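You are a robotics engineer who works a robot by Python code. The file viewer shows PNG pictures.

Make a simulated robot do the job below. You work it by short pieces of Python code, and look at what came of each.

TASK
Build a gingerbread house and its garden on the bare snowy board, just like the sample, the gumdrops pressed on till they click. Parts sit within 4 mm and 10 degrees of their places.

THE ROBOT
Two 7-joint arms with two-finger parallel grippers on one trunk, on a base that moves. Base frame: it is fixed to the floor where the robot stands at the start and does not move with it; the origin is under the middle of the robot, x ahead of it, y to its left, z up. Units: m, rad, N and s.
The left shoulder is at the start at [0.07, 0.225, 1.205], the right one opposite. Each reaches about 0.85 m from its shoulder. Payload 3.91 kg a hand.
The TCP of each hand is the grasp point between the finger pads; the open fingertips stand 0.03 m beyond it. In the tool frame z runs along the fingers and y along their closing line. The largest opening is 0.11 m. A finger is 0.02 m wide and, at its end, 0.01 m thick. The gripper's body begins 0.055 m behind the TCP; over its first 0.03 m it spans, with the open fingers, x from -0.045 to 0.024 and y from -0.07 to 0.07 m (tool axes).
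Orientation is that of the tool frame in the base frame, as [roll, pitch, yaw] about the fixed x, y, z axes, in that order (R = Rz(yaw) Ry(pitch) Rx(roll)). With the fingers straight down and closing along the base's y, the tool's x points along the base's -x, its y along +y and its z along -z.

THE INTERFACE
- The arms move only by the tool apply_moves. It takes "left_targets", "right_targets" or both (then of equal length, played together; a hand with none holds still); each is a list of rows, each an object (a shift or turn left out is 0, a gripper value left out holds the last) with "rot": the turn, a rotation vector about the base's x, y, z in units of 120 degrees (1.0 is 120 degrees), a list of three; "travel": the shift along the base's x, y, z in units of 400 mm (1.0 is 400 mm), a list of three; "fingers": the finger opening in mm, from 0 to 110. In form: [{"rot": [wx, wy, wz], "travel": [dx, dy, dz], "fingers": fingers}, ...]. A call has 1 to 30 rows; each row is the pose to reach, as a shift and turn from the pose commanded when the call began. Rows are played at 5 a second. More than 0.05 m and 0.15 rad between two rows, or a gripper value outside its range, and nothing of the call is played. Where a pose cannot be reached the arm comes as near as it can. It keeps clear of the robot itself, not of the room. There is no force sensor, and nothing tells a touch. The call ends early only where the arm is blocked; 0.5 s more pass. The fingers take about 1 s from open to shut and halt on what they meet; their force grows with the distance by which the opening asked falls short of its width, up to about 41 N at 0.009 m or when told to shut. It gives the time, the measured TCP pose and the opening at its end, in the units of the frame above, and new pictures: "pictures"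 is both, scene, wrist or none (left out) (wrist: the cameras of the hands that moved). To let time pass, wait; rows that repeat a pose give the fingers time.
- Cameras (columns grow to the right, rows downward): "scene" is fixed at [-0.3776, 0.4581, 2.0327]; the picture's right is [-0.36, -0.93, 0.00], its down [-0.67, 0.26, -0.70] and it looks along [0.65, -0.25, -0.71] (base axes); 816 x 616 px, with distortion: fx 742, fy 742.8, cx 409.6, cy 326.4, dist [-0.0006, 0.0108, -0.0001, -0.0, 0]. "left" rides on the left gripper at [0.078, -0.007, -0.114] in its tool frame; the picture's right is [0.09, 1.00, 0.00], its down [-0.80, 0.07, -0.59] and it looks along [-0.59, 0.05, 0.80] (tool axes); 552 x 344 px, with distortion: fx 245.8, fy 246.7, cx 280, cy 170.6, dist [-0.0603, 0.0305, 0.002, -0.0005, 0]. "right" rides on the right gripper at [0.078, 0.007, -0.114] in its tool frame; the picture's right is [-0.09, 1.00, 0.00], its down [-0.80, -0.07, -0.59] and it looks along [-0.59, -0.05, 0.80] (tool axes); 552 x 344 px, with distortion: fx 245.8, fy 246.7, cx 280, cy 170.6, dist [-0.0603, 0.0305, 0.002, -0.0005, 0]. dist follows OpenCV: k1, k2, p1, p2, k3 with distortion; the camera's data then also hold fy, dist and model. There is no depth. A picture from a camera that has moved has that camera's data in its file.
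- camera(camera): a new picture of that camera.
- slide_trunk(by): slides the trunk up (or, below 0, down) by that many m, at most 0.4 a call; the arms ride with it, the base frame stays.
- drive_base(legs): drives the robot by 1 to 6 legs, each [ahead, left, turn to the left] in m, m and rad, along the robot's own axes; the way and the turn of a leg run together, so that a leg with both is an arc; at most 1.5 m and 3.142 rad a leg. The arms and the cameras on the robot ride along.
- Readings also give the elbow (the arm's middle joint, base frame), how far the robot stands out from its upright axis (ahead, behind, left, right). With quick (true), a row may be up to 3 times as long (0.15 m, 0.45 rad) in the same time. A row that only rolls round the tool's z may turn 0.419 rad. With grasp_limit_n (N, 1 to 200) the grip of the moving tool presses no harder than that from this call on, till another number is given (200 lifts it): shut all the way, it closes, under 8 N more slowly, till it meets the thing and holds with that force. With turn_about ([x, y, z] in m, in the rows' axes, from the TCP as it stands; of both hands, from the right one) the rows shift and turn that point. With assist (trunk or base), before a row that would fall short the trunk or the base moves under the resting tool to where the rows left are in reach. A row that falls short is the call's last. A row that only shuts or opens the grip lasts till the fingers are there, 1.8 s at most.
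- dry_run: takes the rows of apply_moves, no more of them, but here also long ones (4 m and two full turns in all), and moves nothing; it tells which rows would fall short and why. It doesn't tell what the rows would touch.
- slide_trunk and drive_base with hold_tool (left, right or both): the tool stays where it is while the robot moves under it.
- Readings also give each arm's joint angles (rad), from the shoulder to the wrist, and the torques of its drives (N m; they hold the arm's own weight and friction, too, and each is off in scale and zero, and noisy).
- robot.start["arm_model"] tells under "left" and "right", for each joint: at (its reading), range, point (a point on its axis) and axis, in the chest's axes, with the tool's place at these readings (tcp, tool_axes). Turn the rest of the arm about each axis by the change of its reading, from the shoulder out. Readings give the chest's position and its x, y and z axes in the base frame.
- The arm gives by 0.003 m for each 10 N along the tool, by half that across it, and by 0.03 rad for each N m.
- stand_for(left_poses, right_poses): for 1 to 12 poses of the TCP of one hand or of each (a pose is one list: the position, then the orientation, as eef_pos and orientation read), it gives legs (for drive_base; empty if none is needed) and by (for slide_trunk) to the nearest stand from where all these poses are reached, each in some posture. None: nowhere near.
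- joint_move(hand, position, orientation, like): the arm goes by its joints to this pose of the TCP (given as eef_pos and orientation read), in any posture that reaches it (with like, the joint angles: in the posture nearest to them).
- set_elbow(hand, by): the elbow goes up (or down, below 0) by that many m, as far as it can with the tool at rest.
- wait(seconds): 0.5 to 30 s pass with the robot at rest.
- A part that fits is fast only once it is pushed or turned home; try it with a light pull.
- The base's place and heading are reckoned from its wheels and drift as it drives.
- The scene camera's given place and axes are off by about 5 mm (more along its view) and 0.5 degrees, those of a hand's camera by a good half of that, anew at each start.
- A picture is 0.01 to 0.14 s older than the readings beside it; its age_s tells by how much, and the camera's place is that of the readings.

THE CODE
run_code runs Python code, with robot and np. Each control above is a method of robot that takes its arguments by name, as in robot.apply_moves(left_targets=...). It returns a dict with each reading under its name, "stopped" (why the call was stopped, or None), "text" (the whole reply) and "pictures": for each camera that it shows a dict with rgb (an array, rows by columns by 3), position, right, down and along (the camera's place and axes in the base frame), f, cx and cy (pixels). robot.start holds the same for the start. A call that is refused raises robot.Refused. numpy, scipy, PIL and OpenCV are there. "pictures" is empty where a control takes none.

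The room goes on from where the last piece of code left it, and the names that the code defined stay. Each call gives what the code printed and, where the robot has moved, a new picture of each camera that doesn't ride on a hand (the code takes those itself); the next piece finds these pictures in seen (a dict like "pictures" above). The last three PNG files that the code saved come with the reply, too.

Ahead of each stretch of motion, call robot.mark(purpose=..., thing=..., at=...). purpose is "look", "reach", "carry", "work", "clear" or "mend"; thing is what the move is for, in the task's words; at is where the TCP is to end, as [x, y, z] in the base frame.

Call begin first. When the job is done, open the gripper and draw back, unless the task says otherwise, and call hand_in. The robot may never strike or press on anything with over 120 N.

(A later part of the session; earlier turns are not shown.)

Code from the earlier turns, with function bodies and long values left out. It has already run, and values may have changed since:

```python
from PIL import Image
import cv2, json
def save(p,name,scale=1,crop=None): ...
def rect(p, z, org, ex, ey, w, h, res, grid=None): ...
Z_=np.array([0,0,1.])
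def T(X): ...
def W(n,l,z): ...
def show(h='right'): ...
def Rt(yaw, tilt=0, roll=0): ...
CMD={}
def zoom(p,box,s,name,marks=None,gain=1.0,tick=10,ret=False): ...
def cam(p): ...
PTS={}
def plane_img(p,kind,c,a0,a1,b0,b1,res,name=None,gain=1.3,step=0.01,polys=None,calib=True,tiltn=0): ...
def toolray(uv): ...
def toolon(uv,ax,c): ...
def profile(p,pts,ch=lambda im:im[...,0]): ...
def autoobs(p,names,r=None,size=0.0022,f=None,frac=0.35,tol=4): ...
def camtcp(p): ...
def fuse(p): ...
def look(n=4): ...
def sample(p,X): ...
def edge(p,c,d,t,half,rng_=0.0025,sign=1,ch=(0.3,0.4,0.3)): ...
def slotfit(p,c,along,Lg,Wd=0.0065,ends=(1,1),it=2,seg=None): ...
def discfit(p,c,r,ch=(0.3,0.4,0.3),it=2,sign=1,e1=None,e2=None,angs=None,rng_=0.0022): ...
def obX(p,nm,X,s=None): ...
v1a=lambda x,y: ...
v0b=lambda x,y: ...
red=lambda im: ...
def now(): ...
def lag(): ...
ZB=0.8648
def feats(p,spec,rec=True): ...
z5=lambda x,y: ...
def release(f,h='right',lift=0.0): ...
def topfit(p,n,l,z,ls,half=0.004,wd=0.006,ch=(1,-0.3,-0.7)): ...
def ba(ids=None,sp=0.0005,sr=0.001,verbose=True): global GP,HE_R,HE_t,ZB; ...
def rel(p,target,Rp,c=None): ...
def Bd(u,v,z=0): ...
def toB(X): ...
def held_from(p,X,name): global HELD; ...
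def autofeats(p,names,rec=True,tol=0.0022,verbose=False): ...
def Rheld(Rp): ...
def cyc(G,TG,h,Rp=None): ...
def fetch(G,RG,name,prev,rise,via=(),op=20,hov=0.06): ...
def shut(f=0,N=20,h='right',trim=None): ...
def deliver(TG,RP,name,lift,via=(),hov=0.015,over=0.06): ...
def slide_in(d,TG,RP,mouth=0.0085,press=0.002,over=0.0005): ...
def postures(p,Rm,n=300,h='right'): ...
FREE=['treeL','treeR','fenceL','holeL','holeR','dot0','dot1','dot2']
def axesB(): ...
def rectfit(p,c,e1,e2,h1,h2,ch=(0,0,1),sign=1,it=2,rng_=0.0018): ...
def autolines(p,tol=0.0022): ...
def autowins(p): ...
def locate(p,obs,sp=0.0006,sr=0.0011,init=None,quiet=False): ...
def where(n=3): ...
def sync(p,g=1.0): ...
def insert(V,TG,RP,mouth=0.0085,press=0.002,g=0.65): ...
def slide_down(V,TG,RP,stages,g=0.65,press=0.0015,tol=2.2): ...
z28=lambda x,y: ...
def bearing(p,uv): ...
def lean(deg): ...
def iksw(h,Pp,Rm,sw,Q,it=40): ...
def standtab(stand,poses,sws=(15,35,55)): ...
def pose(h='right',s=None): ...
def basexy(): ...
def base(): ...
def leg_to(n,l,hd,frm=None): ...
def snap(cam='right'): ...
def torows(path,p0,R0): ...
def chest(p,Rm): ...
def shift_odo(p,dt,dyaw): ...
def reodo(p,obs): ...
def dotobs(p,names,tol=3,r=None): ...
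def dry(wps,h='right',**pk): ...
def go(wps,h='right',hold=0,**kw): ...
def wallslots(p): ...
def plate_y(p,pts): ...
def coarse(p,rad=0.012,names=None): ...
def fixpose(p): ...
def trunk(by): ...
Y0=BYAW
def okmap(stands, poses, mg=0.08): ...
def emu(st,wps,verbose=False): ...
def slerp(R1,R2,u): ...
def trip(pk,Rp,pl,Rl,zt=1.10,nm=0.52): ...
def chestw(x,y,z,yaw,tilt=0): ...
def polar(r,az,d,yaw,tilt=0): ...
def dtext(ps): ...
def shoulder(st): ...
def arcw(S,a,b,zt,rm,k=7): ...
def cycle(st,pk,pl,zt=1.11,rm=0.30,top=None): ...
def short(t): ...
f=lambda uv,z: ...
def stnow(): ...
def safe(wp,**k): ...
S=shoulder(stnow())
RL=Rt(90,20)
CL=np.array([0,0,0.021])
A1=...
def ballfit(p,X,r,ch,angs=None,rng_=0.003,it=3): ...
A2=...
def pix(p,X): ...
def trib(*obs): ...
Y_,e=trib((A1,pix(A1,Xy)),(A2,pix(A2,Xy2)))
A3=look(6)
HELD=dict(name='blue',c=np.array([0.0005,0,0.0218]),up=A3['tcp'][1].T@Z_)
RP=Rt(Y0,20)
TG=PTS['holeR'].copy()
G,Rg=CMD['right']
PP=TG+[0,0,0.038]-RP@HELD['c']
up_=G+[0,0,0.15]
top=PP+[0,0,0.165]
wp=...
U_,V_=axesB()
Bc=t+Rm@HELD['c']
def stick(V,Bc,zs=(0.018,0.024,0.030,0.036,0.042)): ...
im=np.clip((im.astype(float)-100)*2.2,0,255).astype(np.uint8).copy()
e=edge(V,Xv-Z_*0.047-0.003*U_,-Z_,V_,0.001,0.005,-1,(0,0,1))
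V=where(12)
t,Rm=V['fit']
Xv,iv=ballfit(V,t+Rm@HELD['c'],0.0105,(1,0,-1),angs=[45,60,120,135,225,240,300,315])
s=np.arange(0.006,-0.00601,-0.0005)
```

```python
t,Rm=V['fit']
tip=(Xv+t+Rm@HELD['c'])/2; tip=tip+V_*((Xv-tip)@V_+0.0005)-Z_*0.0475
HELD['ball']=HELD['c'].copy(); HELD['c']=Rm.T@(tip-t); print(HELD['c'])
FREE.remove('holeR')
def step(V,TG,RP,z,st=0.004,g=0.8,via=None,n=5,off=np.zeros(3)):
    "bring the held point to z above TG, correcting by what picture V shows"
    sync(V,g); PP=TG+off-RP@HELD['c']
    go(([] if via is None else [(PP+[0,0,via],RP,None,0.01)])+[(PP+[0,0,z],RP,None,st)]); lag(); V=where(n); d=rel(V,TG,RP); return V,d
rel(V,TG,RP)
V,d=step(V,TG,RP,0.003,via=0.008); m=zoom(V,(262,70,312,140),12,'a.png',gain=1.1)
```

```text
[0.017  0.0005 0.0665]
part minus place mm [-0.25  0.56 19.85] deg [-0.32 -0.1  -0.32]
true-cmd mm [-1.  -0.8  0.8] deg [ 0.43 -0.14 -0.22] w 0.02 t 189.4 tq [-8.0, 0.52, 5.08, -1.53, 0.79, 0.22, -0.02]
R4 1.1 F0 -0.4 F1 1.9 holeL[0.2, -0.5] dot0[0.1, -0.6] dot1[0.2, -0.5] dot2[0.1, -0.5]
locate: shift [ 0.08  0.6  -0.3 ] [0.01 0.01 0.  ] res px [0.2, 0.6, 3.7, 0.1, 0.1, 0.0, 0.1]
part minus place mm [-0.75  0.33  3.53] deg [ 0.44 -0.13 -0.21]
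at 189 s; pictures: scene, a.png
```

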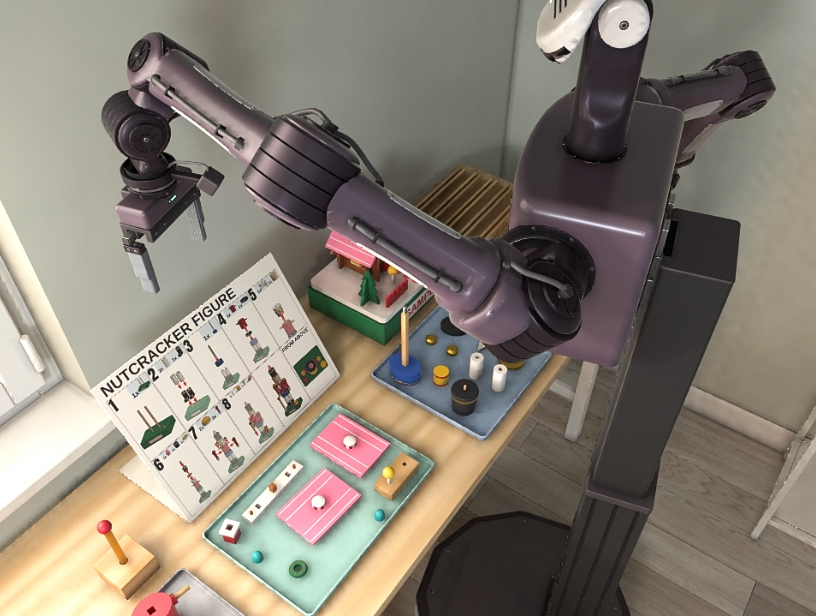

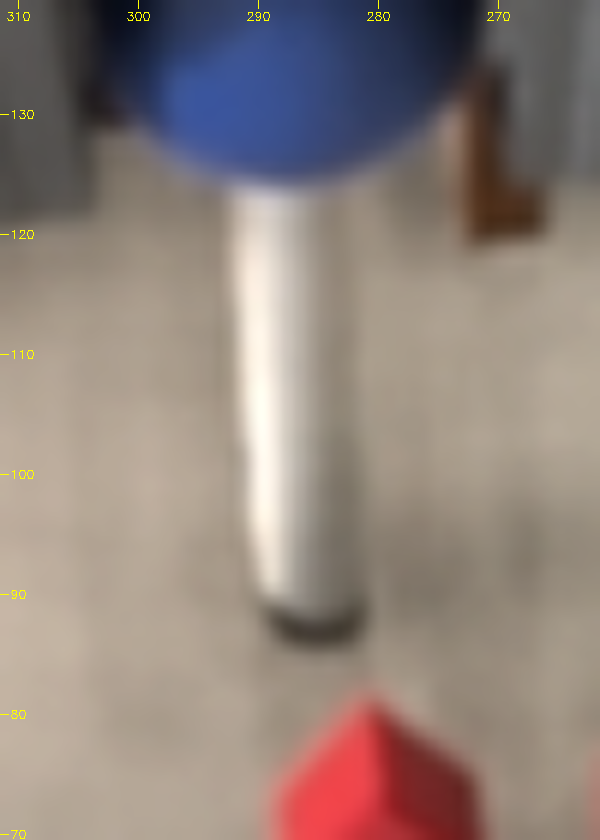

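```python
c,Rc=CMD['right']; v=-W(d[0],d[1],0)/1000
go([(c+v-Z_*0.002,Rc,None,0.002),(c+v-Z_*0.0062,Rc,None,0.002)]); lag(); V=where(5); d=rel(V,TG,RP); m=zoom(V,(262,70,312,140),12,'a.png',gain=1.1)
```

```text
true-cmd mm [-0.8 -0.8 -0.3] deg [ 0.55 -0.21 -0.25] w 0.02 t 190.9 tq [-7.53, -0.98, 5.36, -1.71, 0.64, 0.17, 0.0]
F0 -0.3 F1 2.2 holeL[0.3, -0.3] dot0[0.2, -0.5] dot1[0.2, -0.4] dot2[0.1, -0.3]
locate: shift [ 0.08  0.48 -0.33] [-0.  0.  0.] res px [0.5, 4.3, 0.1, 0.1, 0.1, 0.1]
part minus place mm [ 0.33 -0.04 -3.77] deg [ 0.55 -0.2  -0.25]
at 191 s; pictures: scene, a.png
```

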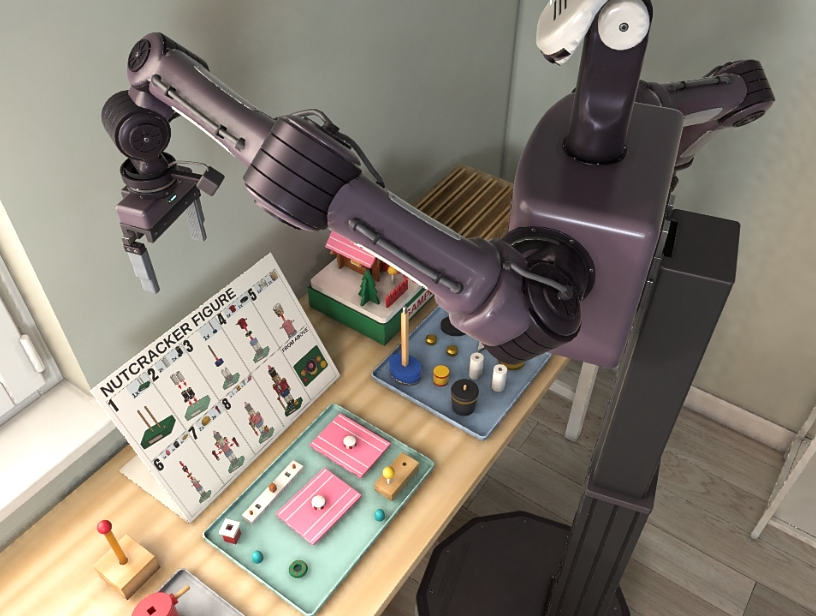

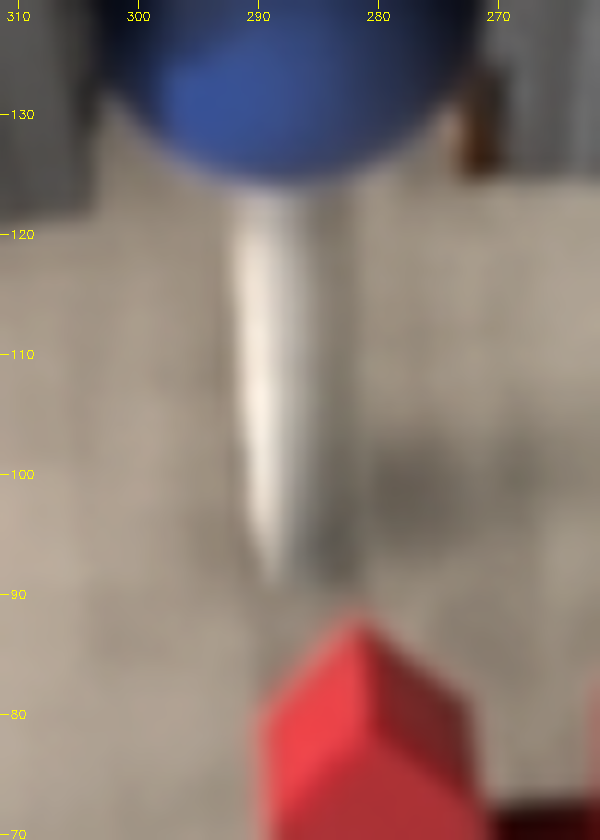

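```python
c,Rc=CMD['right']
go([(c-Z_*0.0078-W(0.0002,0,0),Rc,None,0.003)]); lag(); V=where(5); d=rel(V,TG,RP); m=zoom(V,(232,60,342,170),6,'a.png',gain=1.1)
t,Rm=V['fit']; Xv,iv=ballfit(V,t+Rm@HELD['ball'],0.0105,(1,0,-1),angs=[45,60,120,135,225,240,300,315]); print(toB(Xv)*1000)
```

```text
true-cmd mm [-1.  -0.7  2. ] deg [ 0.57 -0.29 -0.16] w 0.02 t 191.9 tq [-7.37, -0.96, 4.62, -1.9, 0.49, -0.26, -0.06]
F0 -0.2 holeL[0.0, -0.1] dot0[0.0, -0.3] dot1[-0.0, -0.2] dot2[-0.1, -0.2]
locate: shift [-0.01  0.18 -0.04] [ 0.01  0.   -0.02] res px [0.2, 0.1, 0.1, 0.0, 0.2]
part minus place mm [-0.11 -0.14 -8.97] deg [ 0.58 -0.29 -0.18]
[-87.1615 -37.1191  38.7613]
at 192 s; pictures: scene, a.png
```

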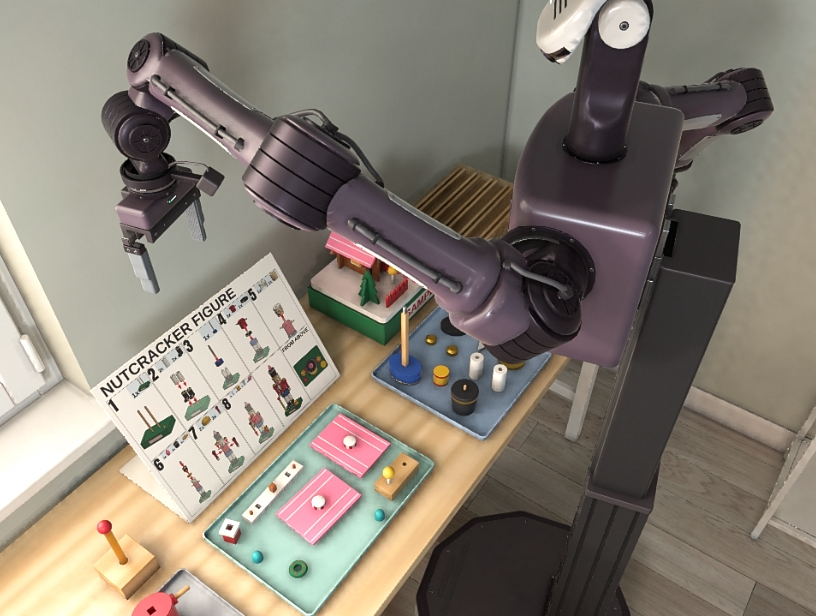

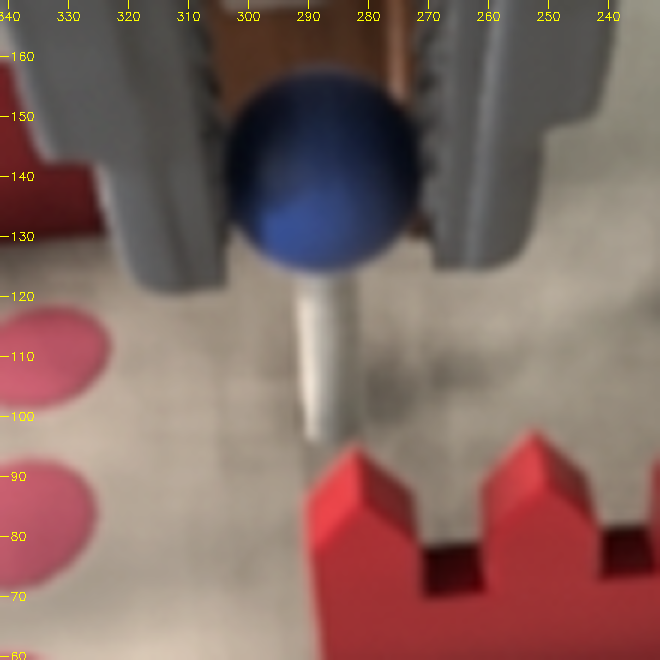

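```python
c,Rc=CMD['right']; top=c+[0,0,0.165]
G=Y_-RL@CL; H=G+[0,0,0.14]
wp=[(c+[0,0,0.03],Rc,32,0.025),(top,Rc,32)]+[(p,Rm,32) for p,Rm in arcw(S,(top,Y0,20),(H,90,20),1.15,0.31,9)]+[(H,RL,32),(G+[0,0,0.03],RL,32),(G,RL,32,0.015)]
if safe(wp):
    robot.mark(purpose='clear',thing='blue lollipop',at=top.tolist()); release(32)
    robot.mark(purpose='reach',thing='yellow lollipop',at=G.tolist())
    go(wp); lag(); show(); A4=look(6); m4=zoom(A4,(190,40,380,200),6,'a.png')
    Xy4,i4=ballfit(A4,Y_,0.0105,(0,0,1),angs=[0,15,30,45,60,120,135,150,165,180,195,210,225,240,300,315,330,345]); print(i4,T(Xy4-Y_)*1000,A4['tcp'][1].T@(Xy4-A4['tcp'][0]))
```

```text
true-cmd mm [ 0.5 -0.9  2. ] deg [ 0.12 -0.1   0.12] w 0.0324 t 201.2 tq [12.56, -4.23, 7.22, 3.82, 0.86, 0.14, -0.06]
right t=201.2 nlz [ 0.405  -0.0004  0.9276] rpy [ -0.21 -20.11  90.12] w 0.0324 q [ 1.    0.01 -1.94  1.54 -0.75 -0.58  1.52] trunk 1.4386
[10.53  0.14] [1.8944 0.1809 0.2488] [-0.0004 -0.0014  0.0231]
at 201 s; pictures: scene, a.png
```

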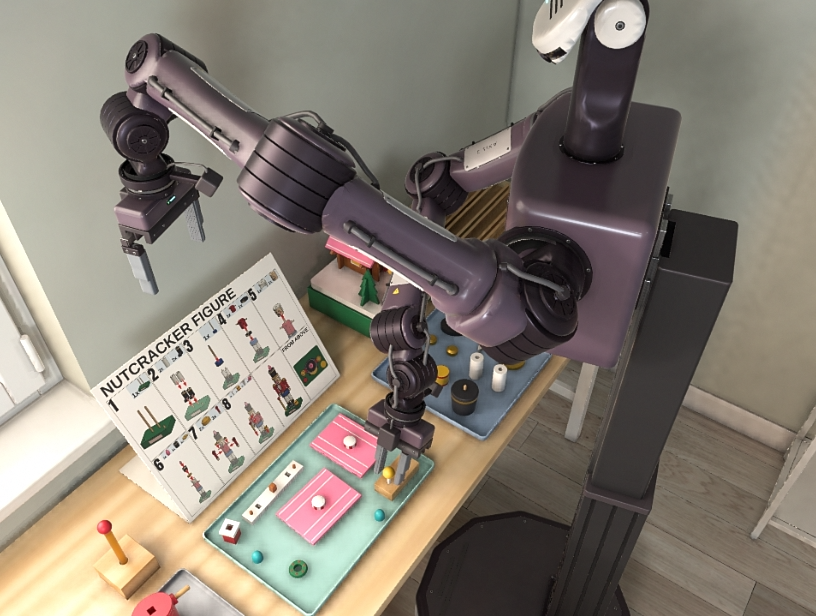

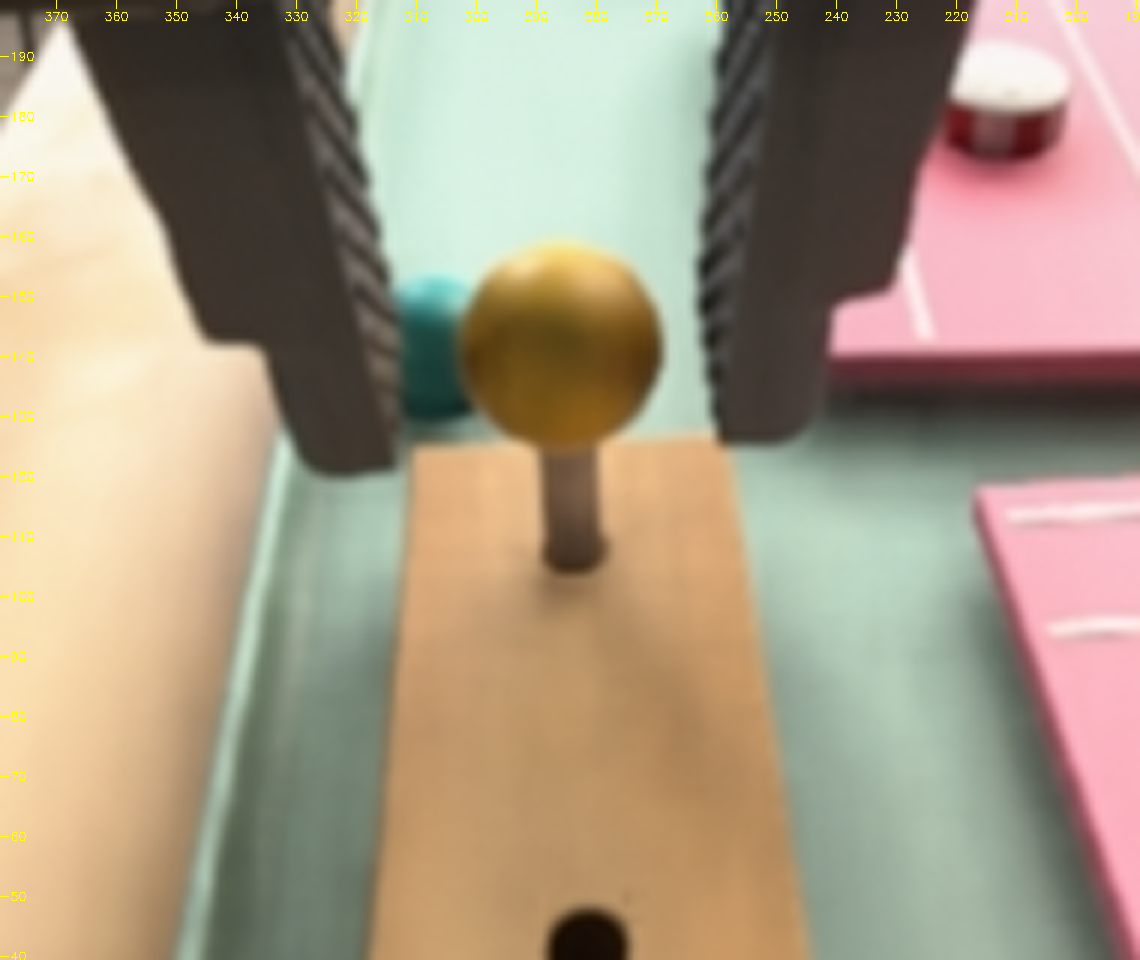

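```python
Rm=A4['tcp'][1]
shut(0,30,trim=Rm@np.array([-0.0003,-0.0012,0.001])); lag(); A5=look(6); m5=zoom(A5,(230,80,340,180),8,'a.png')
Xy5,i5=ballfit(A5,Xy4,0.0105,(-1,0,1),angs=[45,60,75,90,105,120,135,225,240,300,315]); print(i5,T(Xy5-Xy4)*1000,A5['tcp'][1].T@(Xy5-A5['tcp'][0]))
for p,nm in ((A2,'A2'),(A3,'A3'),(A4,'A4'),(A5,'A5')): print(nm,T(p['tcp'][0]))
```

```text
shut: w 0.0204
true-cmd mm [-1.6 -1.6  2.1] deg [-0.01  0.17  0.18] w 0.0204 t 202.4 tq [12.2, -3.32, 6.71, 3.59, 0.64, -0.01, -0.05]
[10.55  0.12] [-2.2202  0.189   0.1821] [-0.001  -0.0002  0.0222]
A2 [ 0.4026 -0.0515  0.9365]
A3 [ 0.4025 -0.0467  0.9278]
A4 [ 0.4053 -0.0006  0.9276]
A5 [ 0.4044 -0.0006  0.9268]
at 202 s; pictures: scene, a.png
```

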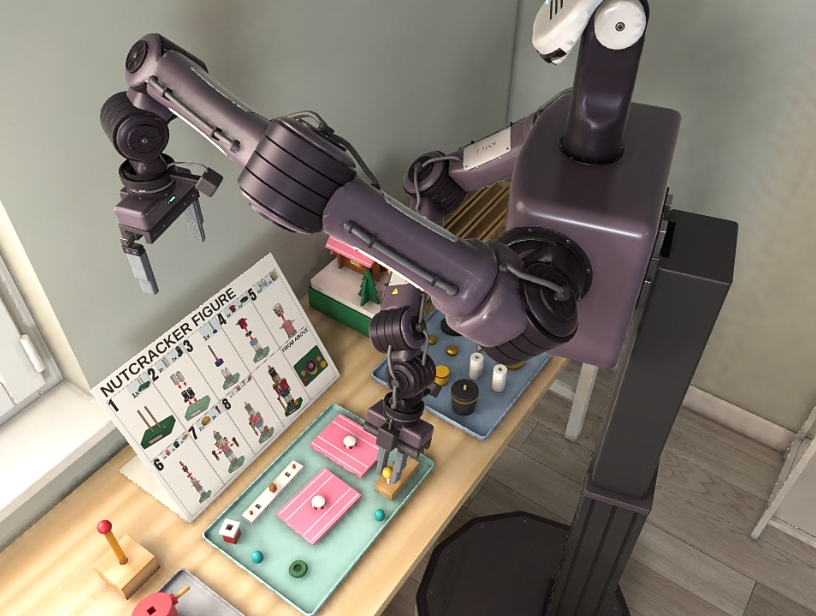

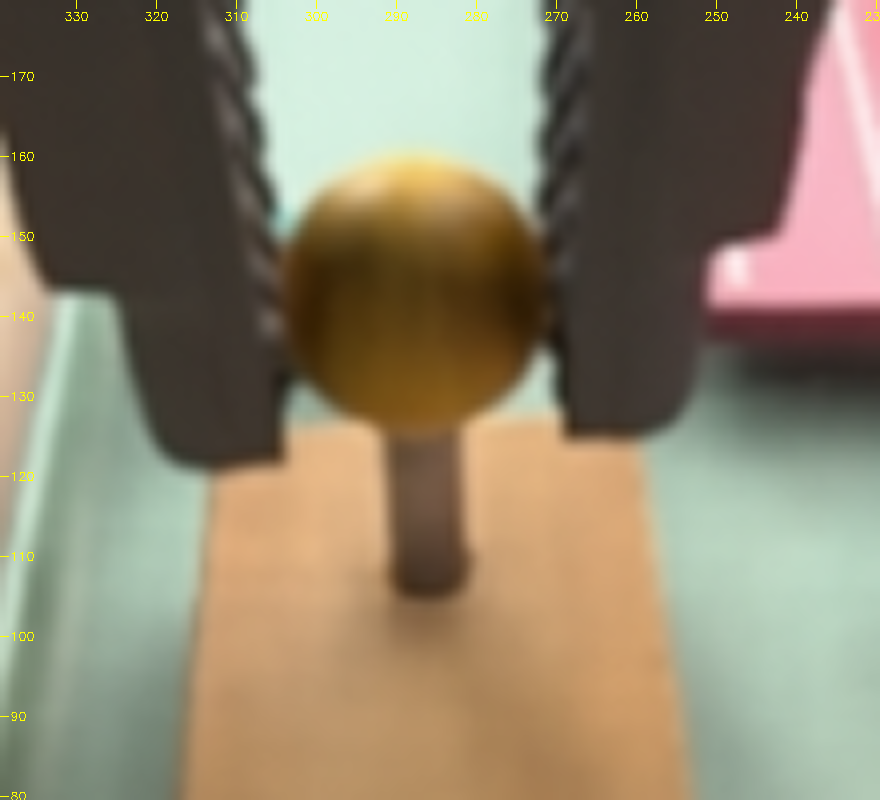

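```python
HELD=dict(name='yellow',ball=np.array([-0.001,0,0.0222]),up=A5['tcp'][1].T@Z_)
HELD['c']=HELD['ball']-HELD['up']*0.0475
TG=PTS['holeL'].copy(); TG[2]=ZB
G,Rg=CMD['right']; PP=TG-RP@HELD['c']
up_=G+[0,0,0.15]; top=PP+[0,0,0.174]
wp=[(G+[0,0,0.028],Rg,None,0.012),(up_,Rg,None)]+[(p,Rm,None) for p,Rm in arcw(S,(up_,90,20),(top,Y0,20),1.15,0.31,9)]+[(top,RP,None),(PP+[0,0,0.04],RP,None),(PP+[0,0,0.016],RP,None,0.012)]
if safe(wp):
    robot.mark(purpose='carry',thing='yellow lollipop',at=(PP-Z_*0.009).tolist())
    go(wp); lag(); show(); V=where(8); d=rel(V,TG,RP); m=zoom(V,(190,20,380,180),6,'a.png')
    t,Rm=V['fit']; Xv,iv=ballfit(V,t+Rm@HELD['ball'],0.0105,(-1,0,1),angs=[45,60,120,135,225,240,300,315]); print(toB(Xv)*1000,toB(t+Rm@HELD['ball'])*1000,iv)
    for dz in (0.017,0.021,0.029,0.037,0.045,0.048,0.051):
        g=sample(V,Xv-Z_*(dz+np.linspace(-.0015,.0015,5))[:,None,None]+s[None,:,None]*V_).mean(0); print(dz,np.round(g[:,2]).astype(int).tolist())
    print('tip',0.047+edge(V,Xv-Z_*0.047-0.003*U_,-Z_,V_,0.001,0.005,-1,(0,0,1)))
```

```text
true-cmd mm [-1.4 -1.3  1.1] deg [ 0.18 -0.34 -0.29] w 0.0202 t 210.8 tq [-3.22, 13.78, -0.85, -1.0, 0.71, 0.01, -0.07]
right t=210.8 nlz [ 0.3302 -0.7534  0.9498] rpy [  0.26 -20.34  -2.19] w 0.0202 q [ 0.58  1.79 -2.45  1.71  0.64  0.01  1.68] trunk 1.4341
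L0 -0.1 R3 1.2 F0 0.1 holeL[-0.3, -0.3] dot0[-0.1, -0.6] dot1[-0.2, -0.5] dot2[-0.3, -0.5]
locate: shift [ 0.47  0.33 -0.41] [ 0.02  0.01 -0.02] res px [0.1, 0.2, 0.2, 0.1, 0.1, 0.1, 0.0]
part minus place mm [-0.56 -0.78 16.77] deg [ 0.21 -0.34 -0.3 ]
[-88.6882  34.9047  63.4168] [-87.8464  35.2507  64.428 ] [10.03  1.1 ]
0.017 [19, 17, 30, 64, 110, 148, 166, 168, 164, 157, 150, 143, 134, 127, 122, 121, 124, 127, 107, 67, 33, 22, 23, 23, 22]
0.021 [47, 50, 62, 102, 155, 196, 211, 209, 200, 187, 174, 161, 148, 138, 131, 129, 131, 128, 109, 81, 63, 60, 63, 64, 64]
0.029 [76, 80, 94, 129, 176, 208, 215, 205, 190, 176, 165, 154, 143, 135, 130, 131, 135, 136, 126, 104, 88, 84, 85, 84, 83]
0.037 [112, 106, 112, 141, 186, 211, 208, 194, 179, 166, 155, 144, 133, 127, 125, 128, 134, 138, 130, 116, 110, 109, 110, 109, 109]
0.045 [122, 120, 122, 140, 171, 194, 191, 174, 158, 146, 136, 127, 121, 118, 117, 120, 126, 133, 136, 136, 136, 136, 137, 138, 138]
0.048 [129, 127, 127, 132, 145, 158, 161, 156, 148, 139, 130, 122, 118, 118, 120, 123, 129, 134, 138, 139, 140, 141, 142, 143, 143]
0.051 [138, 138, 137, 135, 136, 137, 138, 139, 140, 142, 142, 140, 139, 138, 137, 138, 139, 142, 144, 145, 146, 147, 148, 148, 148]
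tip 0.05158950250715736
at 211 s; pictures: scene, a.png
```

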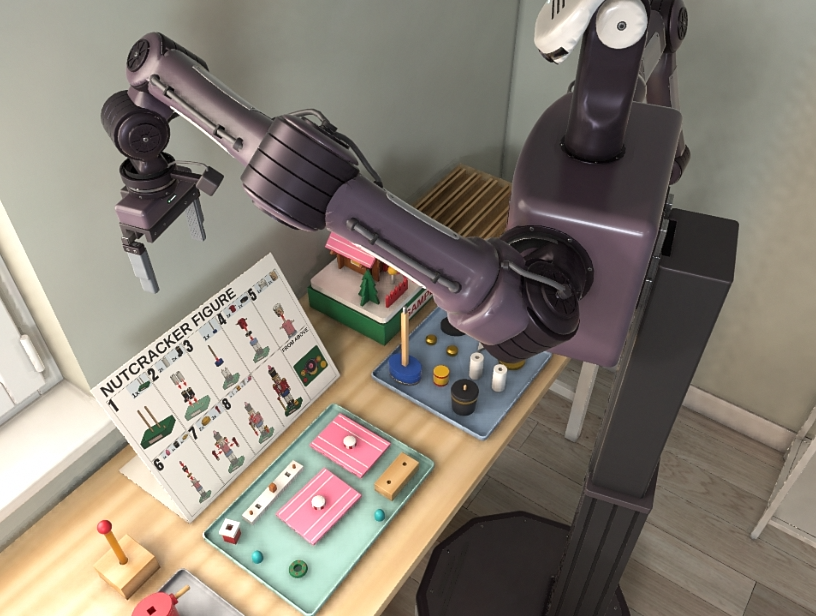

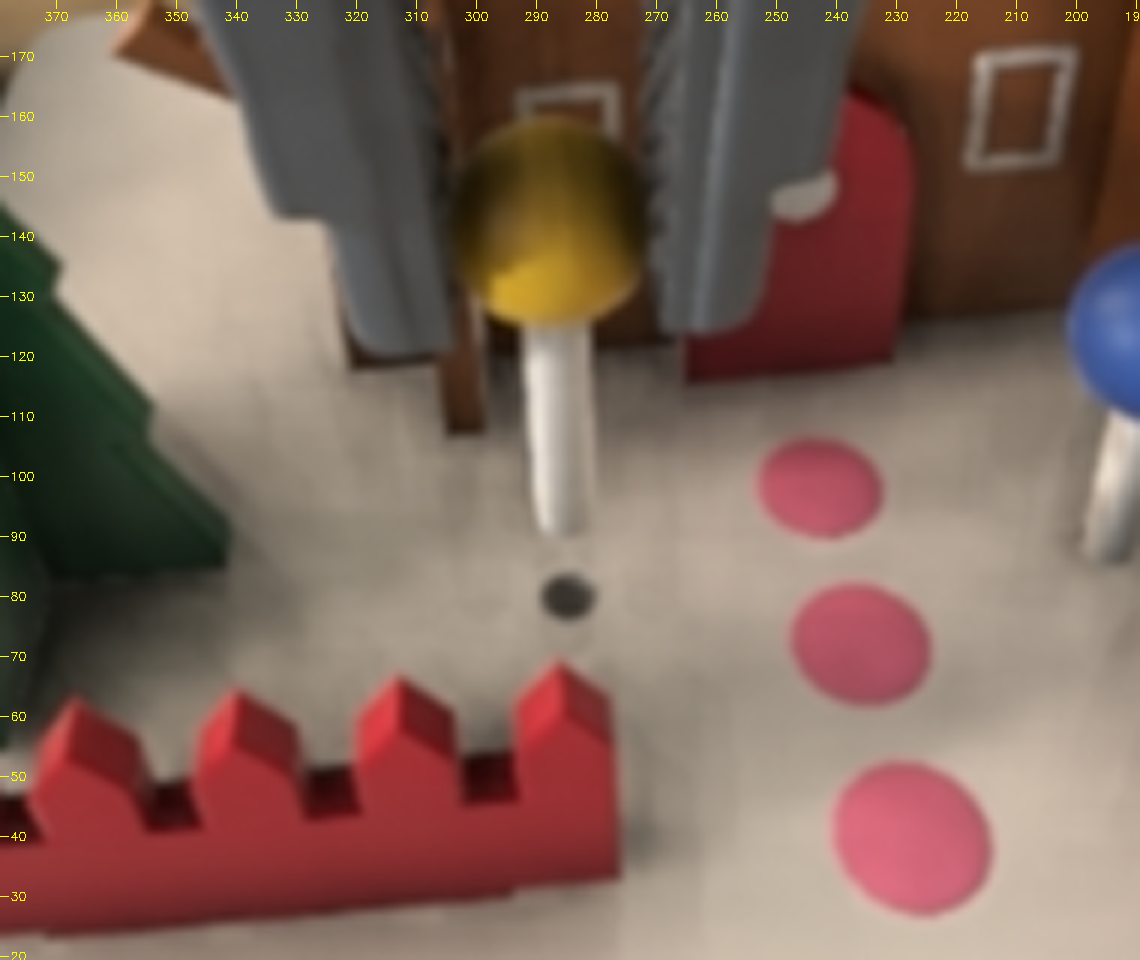

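```python
t,Rm=V['fit']; HELD['c']=HELD['c']+Rm.T@(-0.0002*U_+0.00015*V_-0.0003*Z_)
FREE.remove('holeL')
V,d=step(V,TG,RP,0.003,via=0.008); m=zoom(V,(262,70,312,140),12,'a.png',gain=1.1)
if np.hypot(d[0],d[1])<1.6:
    c,Rc=CMD['right']; v=-W(d[0],d[1],0)/1000*0.85
    go([(c+v-Z_*(d[2]-1.5)/1000,Rc,None,0.002),(c+v-Z_*(d[2]+2.7)/1000,Rc,None,0.002)]); lag(); V=where(5); d=rel(V,TG,RP); m=zoom(V,(262,70,312,140),12,'b.png',gain=1.1)
```

```text
true-cmd mm [-1.2  1.  -0.1] deg [0.08 0.32 0.17] w 0.0202 t 212.7 tq [-2.68, 14.84, -1.34, -0.59, 0.69, -0.06, -0.04]
L0 0.9 R3 0.9 F0 -0.1 dot0[0.0, -0.0] dot1[-0.0, -0.0] dot2[-0.1, 0.0]
locate: shift [ 0.51 -0.21 -0.72] [ 0.01  0.   -0.03] res px [0.3, 0.1, 0.4, 0.1, 0.1, 0.1]
part minus place mm [-1.05  0.9   2.15] deg [0.1  0.31 0.14]
true-cmd mm [0.7 0.3 0.3] deg [0.08 0.31 0.04] w 0.0202 t 213.9 tq [-3.21, 14.73, -1.85, -1.46, 0.83, -0.15, 0.06]
L0 -0.1 R3 0.9 F0 -0.2 dot0[0.2, -0.4] dot1[0.1, -0.3] dot2[0.1, -0.3]
locate: shift [-0.    0.25 -0.23] [ 0.01  0.01 -0.  ] res px [0.0, 0.2, 0.1, 0.1, 0.1, 0.1]
part minus place mm [ 1.25 -0.13 -1.79] deg [0.1  0.31 0.04]
at 214 s; pictures: scene, a.png, b.png
```

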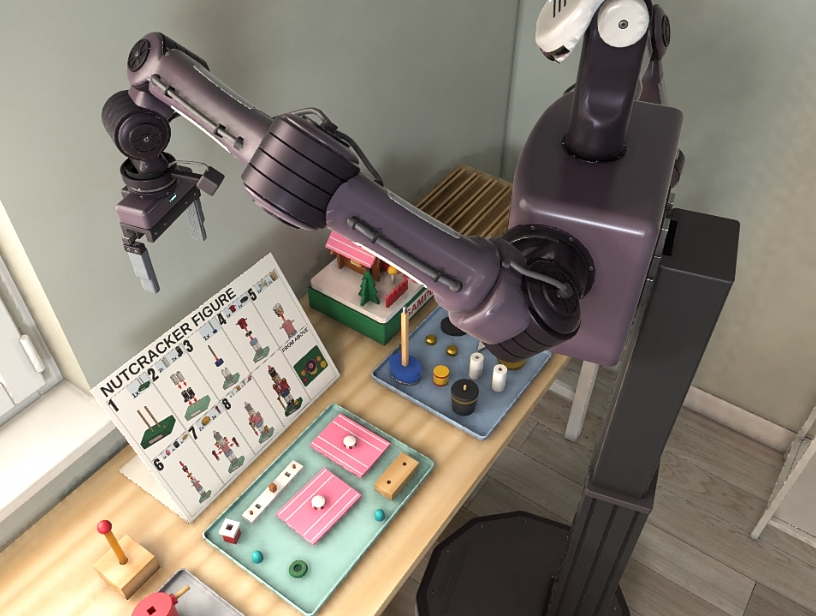

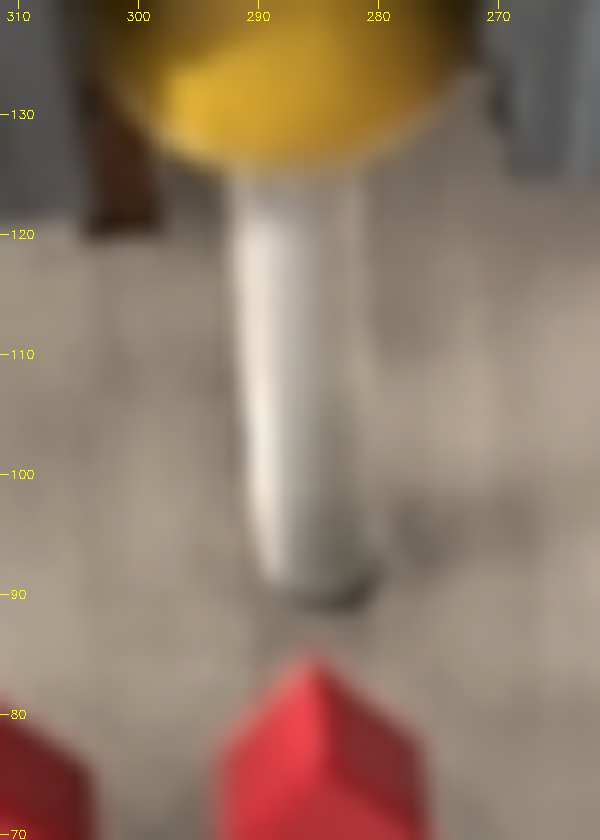

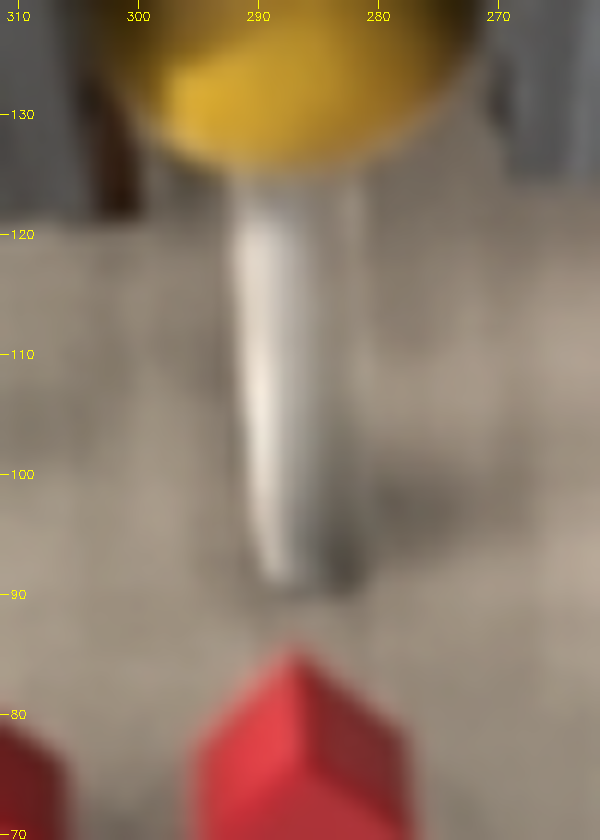

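```python
c,Rc=CMD['right']
go([(c+W(-0.0007,0,-0.0005),Rc,None,0.001),(c+W(-0.0007,0,-0.003),Rc,None,0.002)]); lag(); V=where(5); d=rel(V,TG,RP); m=zoom(V,(262,70,312,140),12,'b.png',gain=1.1)
```

```text
true-cmd mm [ 0.7 -0.8 -0.2] deg [-0.13  0.38  0.11] w 0.0202 t 215.1 tq [-1.98, 15.05, -1.77, -0.49, 0.79, 0.14, 0.02]
L0 -2.1 R3 2.1 F0 -0.8 dot0[0.3, -2.2] dot1[0.4, -2.1] dot2[0.5, -2.1]
locate: shift [-0.46  2.09  0.01] [ 0.01  0.   -0.03] res px [0.1, 0.0, 0.3, 0.2, 0.1, 0.0]
part minus place mm [ 0.04  0.38 -5.06] deg [-0.11  0.37  0.08]
at 215 s; pictures: scene, b.png
```

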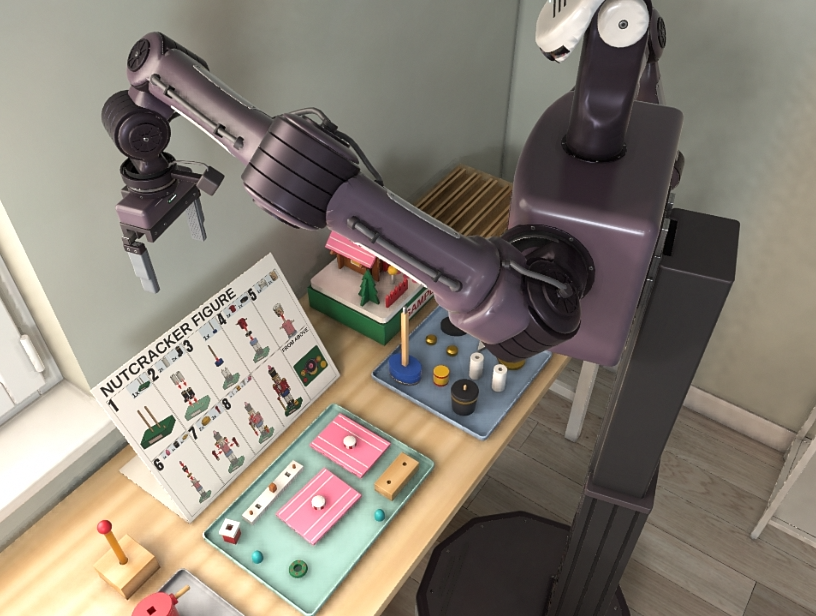

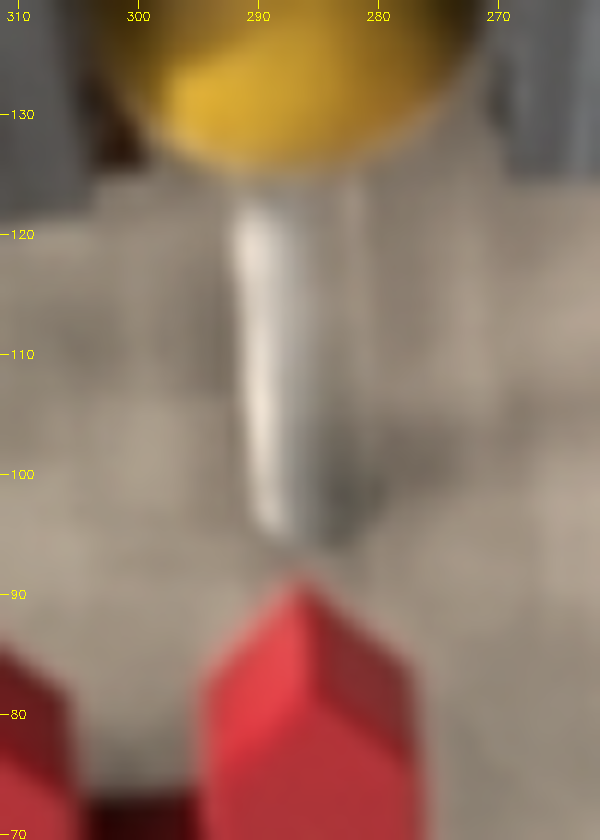

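```python
c,Rc=CMD['right']
go([(c+W(0,-0.0002,-0.006),Rc,None,0.003)]); lag(); V=where(5); d=rel(V,TG,RP); m=zoom(V,(190,20,380,200),5,'a.png',gain=1.1)
t,Rm=V['fit']; print(toB(t+Rm@HELD['ball'])*1000)
```

```text
true-cmd mm [0.5 1.2 1.1] deg [-0.19  0.34  0.1 ] w 0.0202 t 216.0 tq [-2.62, 13.49, -1.88, -0.51, 0.66, 0.2, -0.06]
L0 -0.4 R3 1.2 F1 2.2 dot0[0.1, -0.4] dot1[0.1, -0.3] dot2[0.1, -0.3]
locate: shift [ 0.12  0.28 -0.17] [0.01 0.03 0.05] res px [0.2, 0.3, 3.9, 0.0, 0.1, 0.3]
part minus place mm [ 0.36  0.38 -9.96] deg [-0.17  0.36  0.15]
[-86.192   36.6196  38.0009]
at 216 s; pictures: scene, a.png
```

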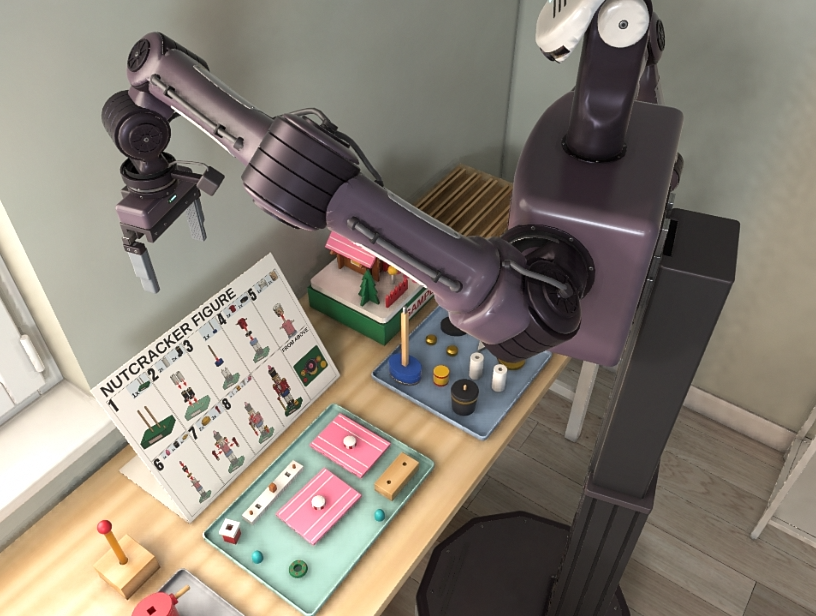

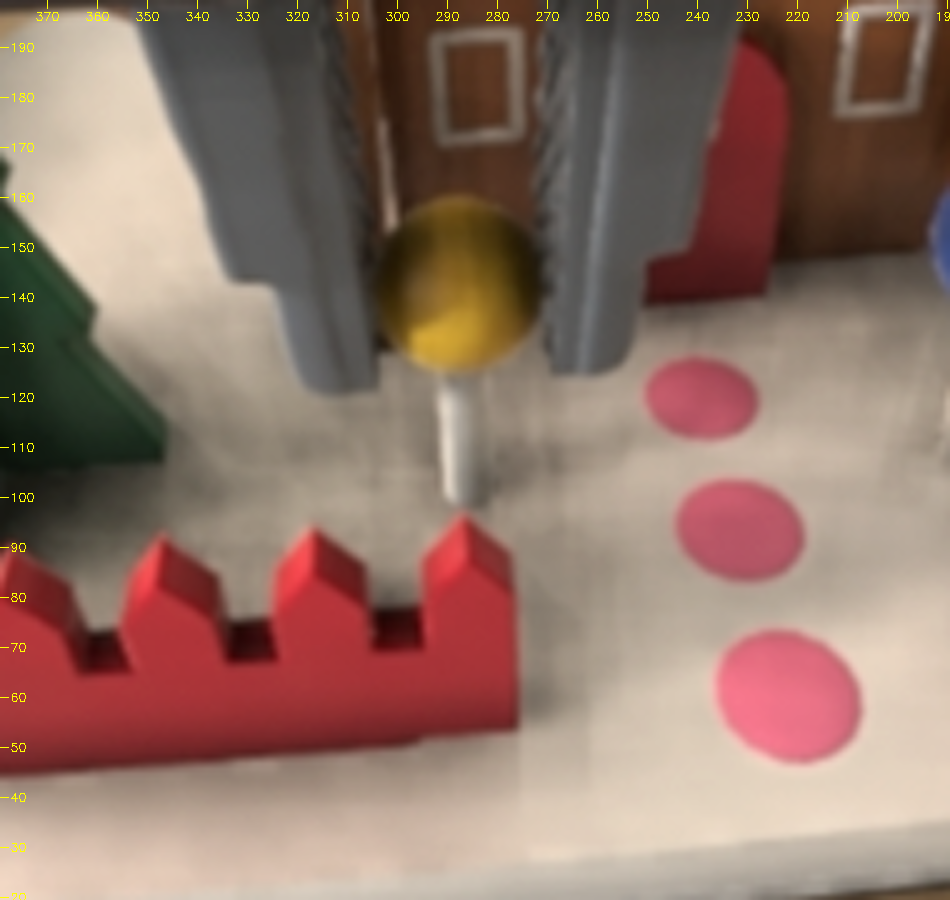

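```python
plane_img(A1,'z',0.866,0.30,-0.10,0.34,0.64,0.00036,'a.png',gain=1.0,step=0.02)
mA=zoom(A1,(130,80,320,200),6,'b.png')
zoom(A4,(130,60,320,215),6,'c.png')
```

```text
at 216 s; pictures: a.png, b.png, c.png
```

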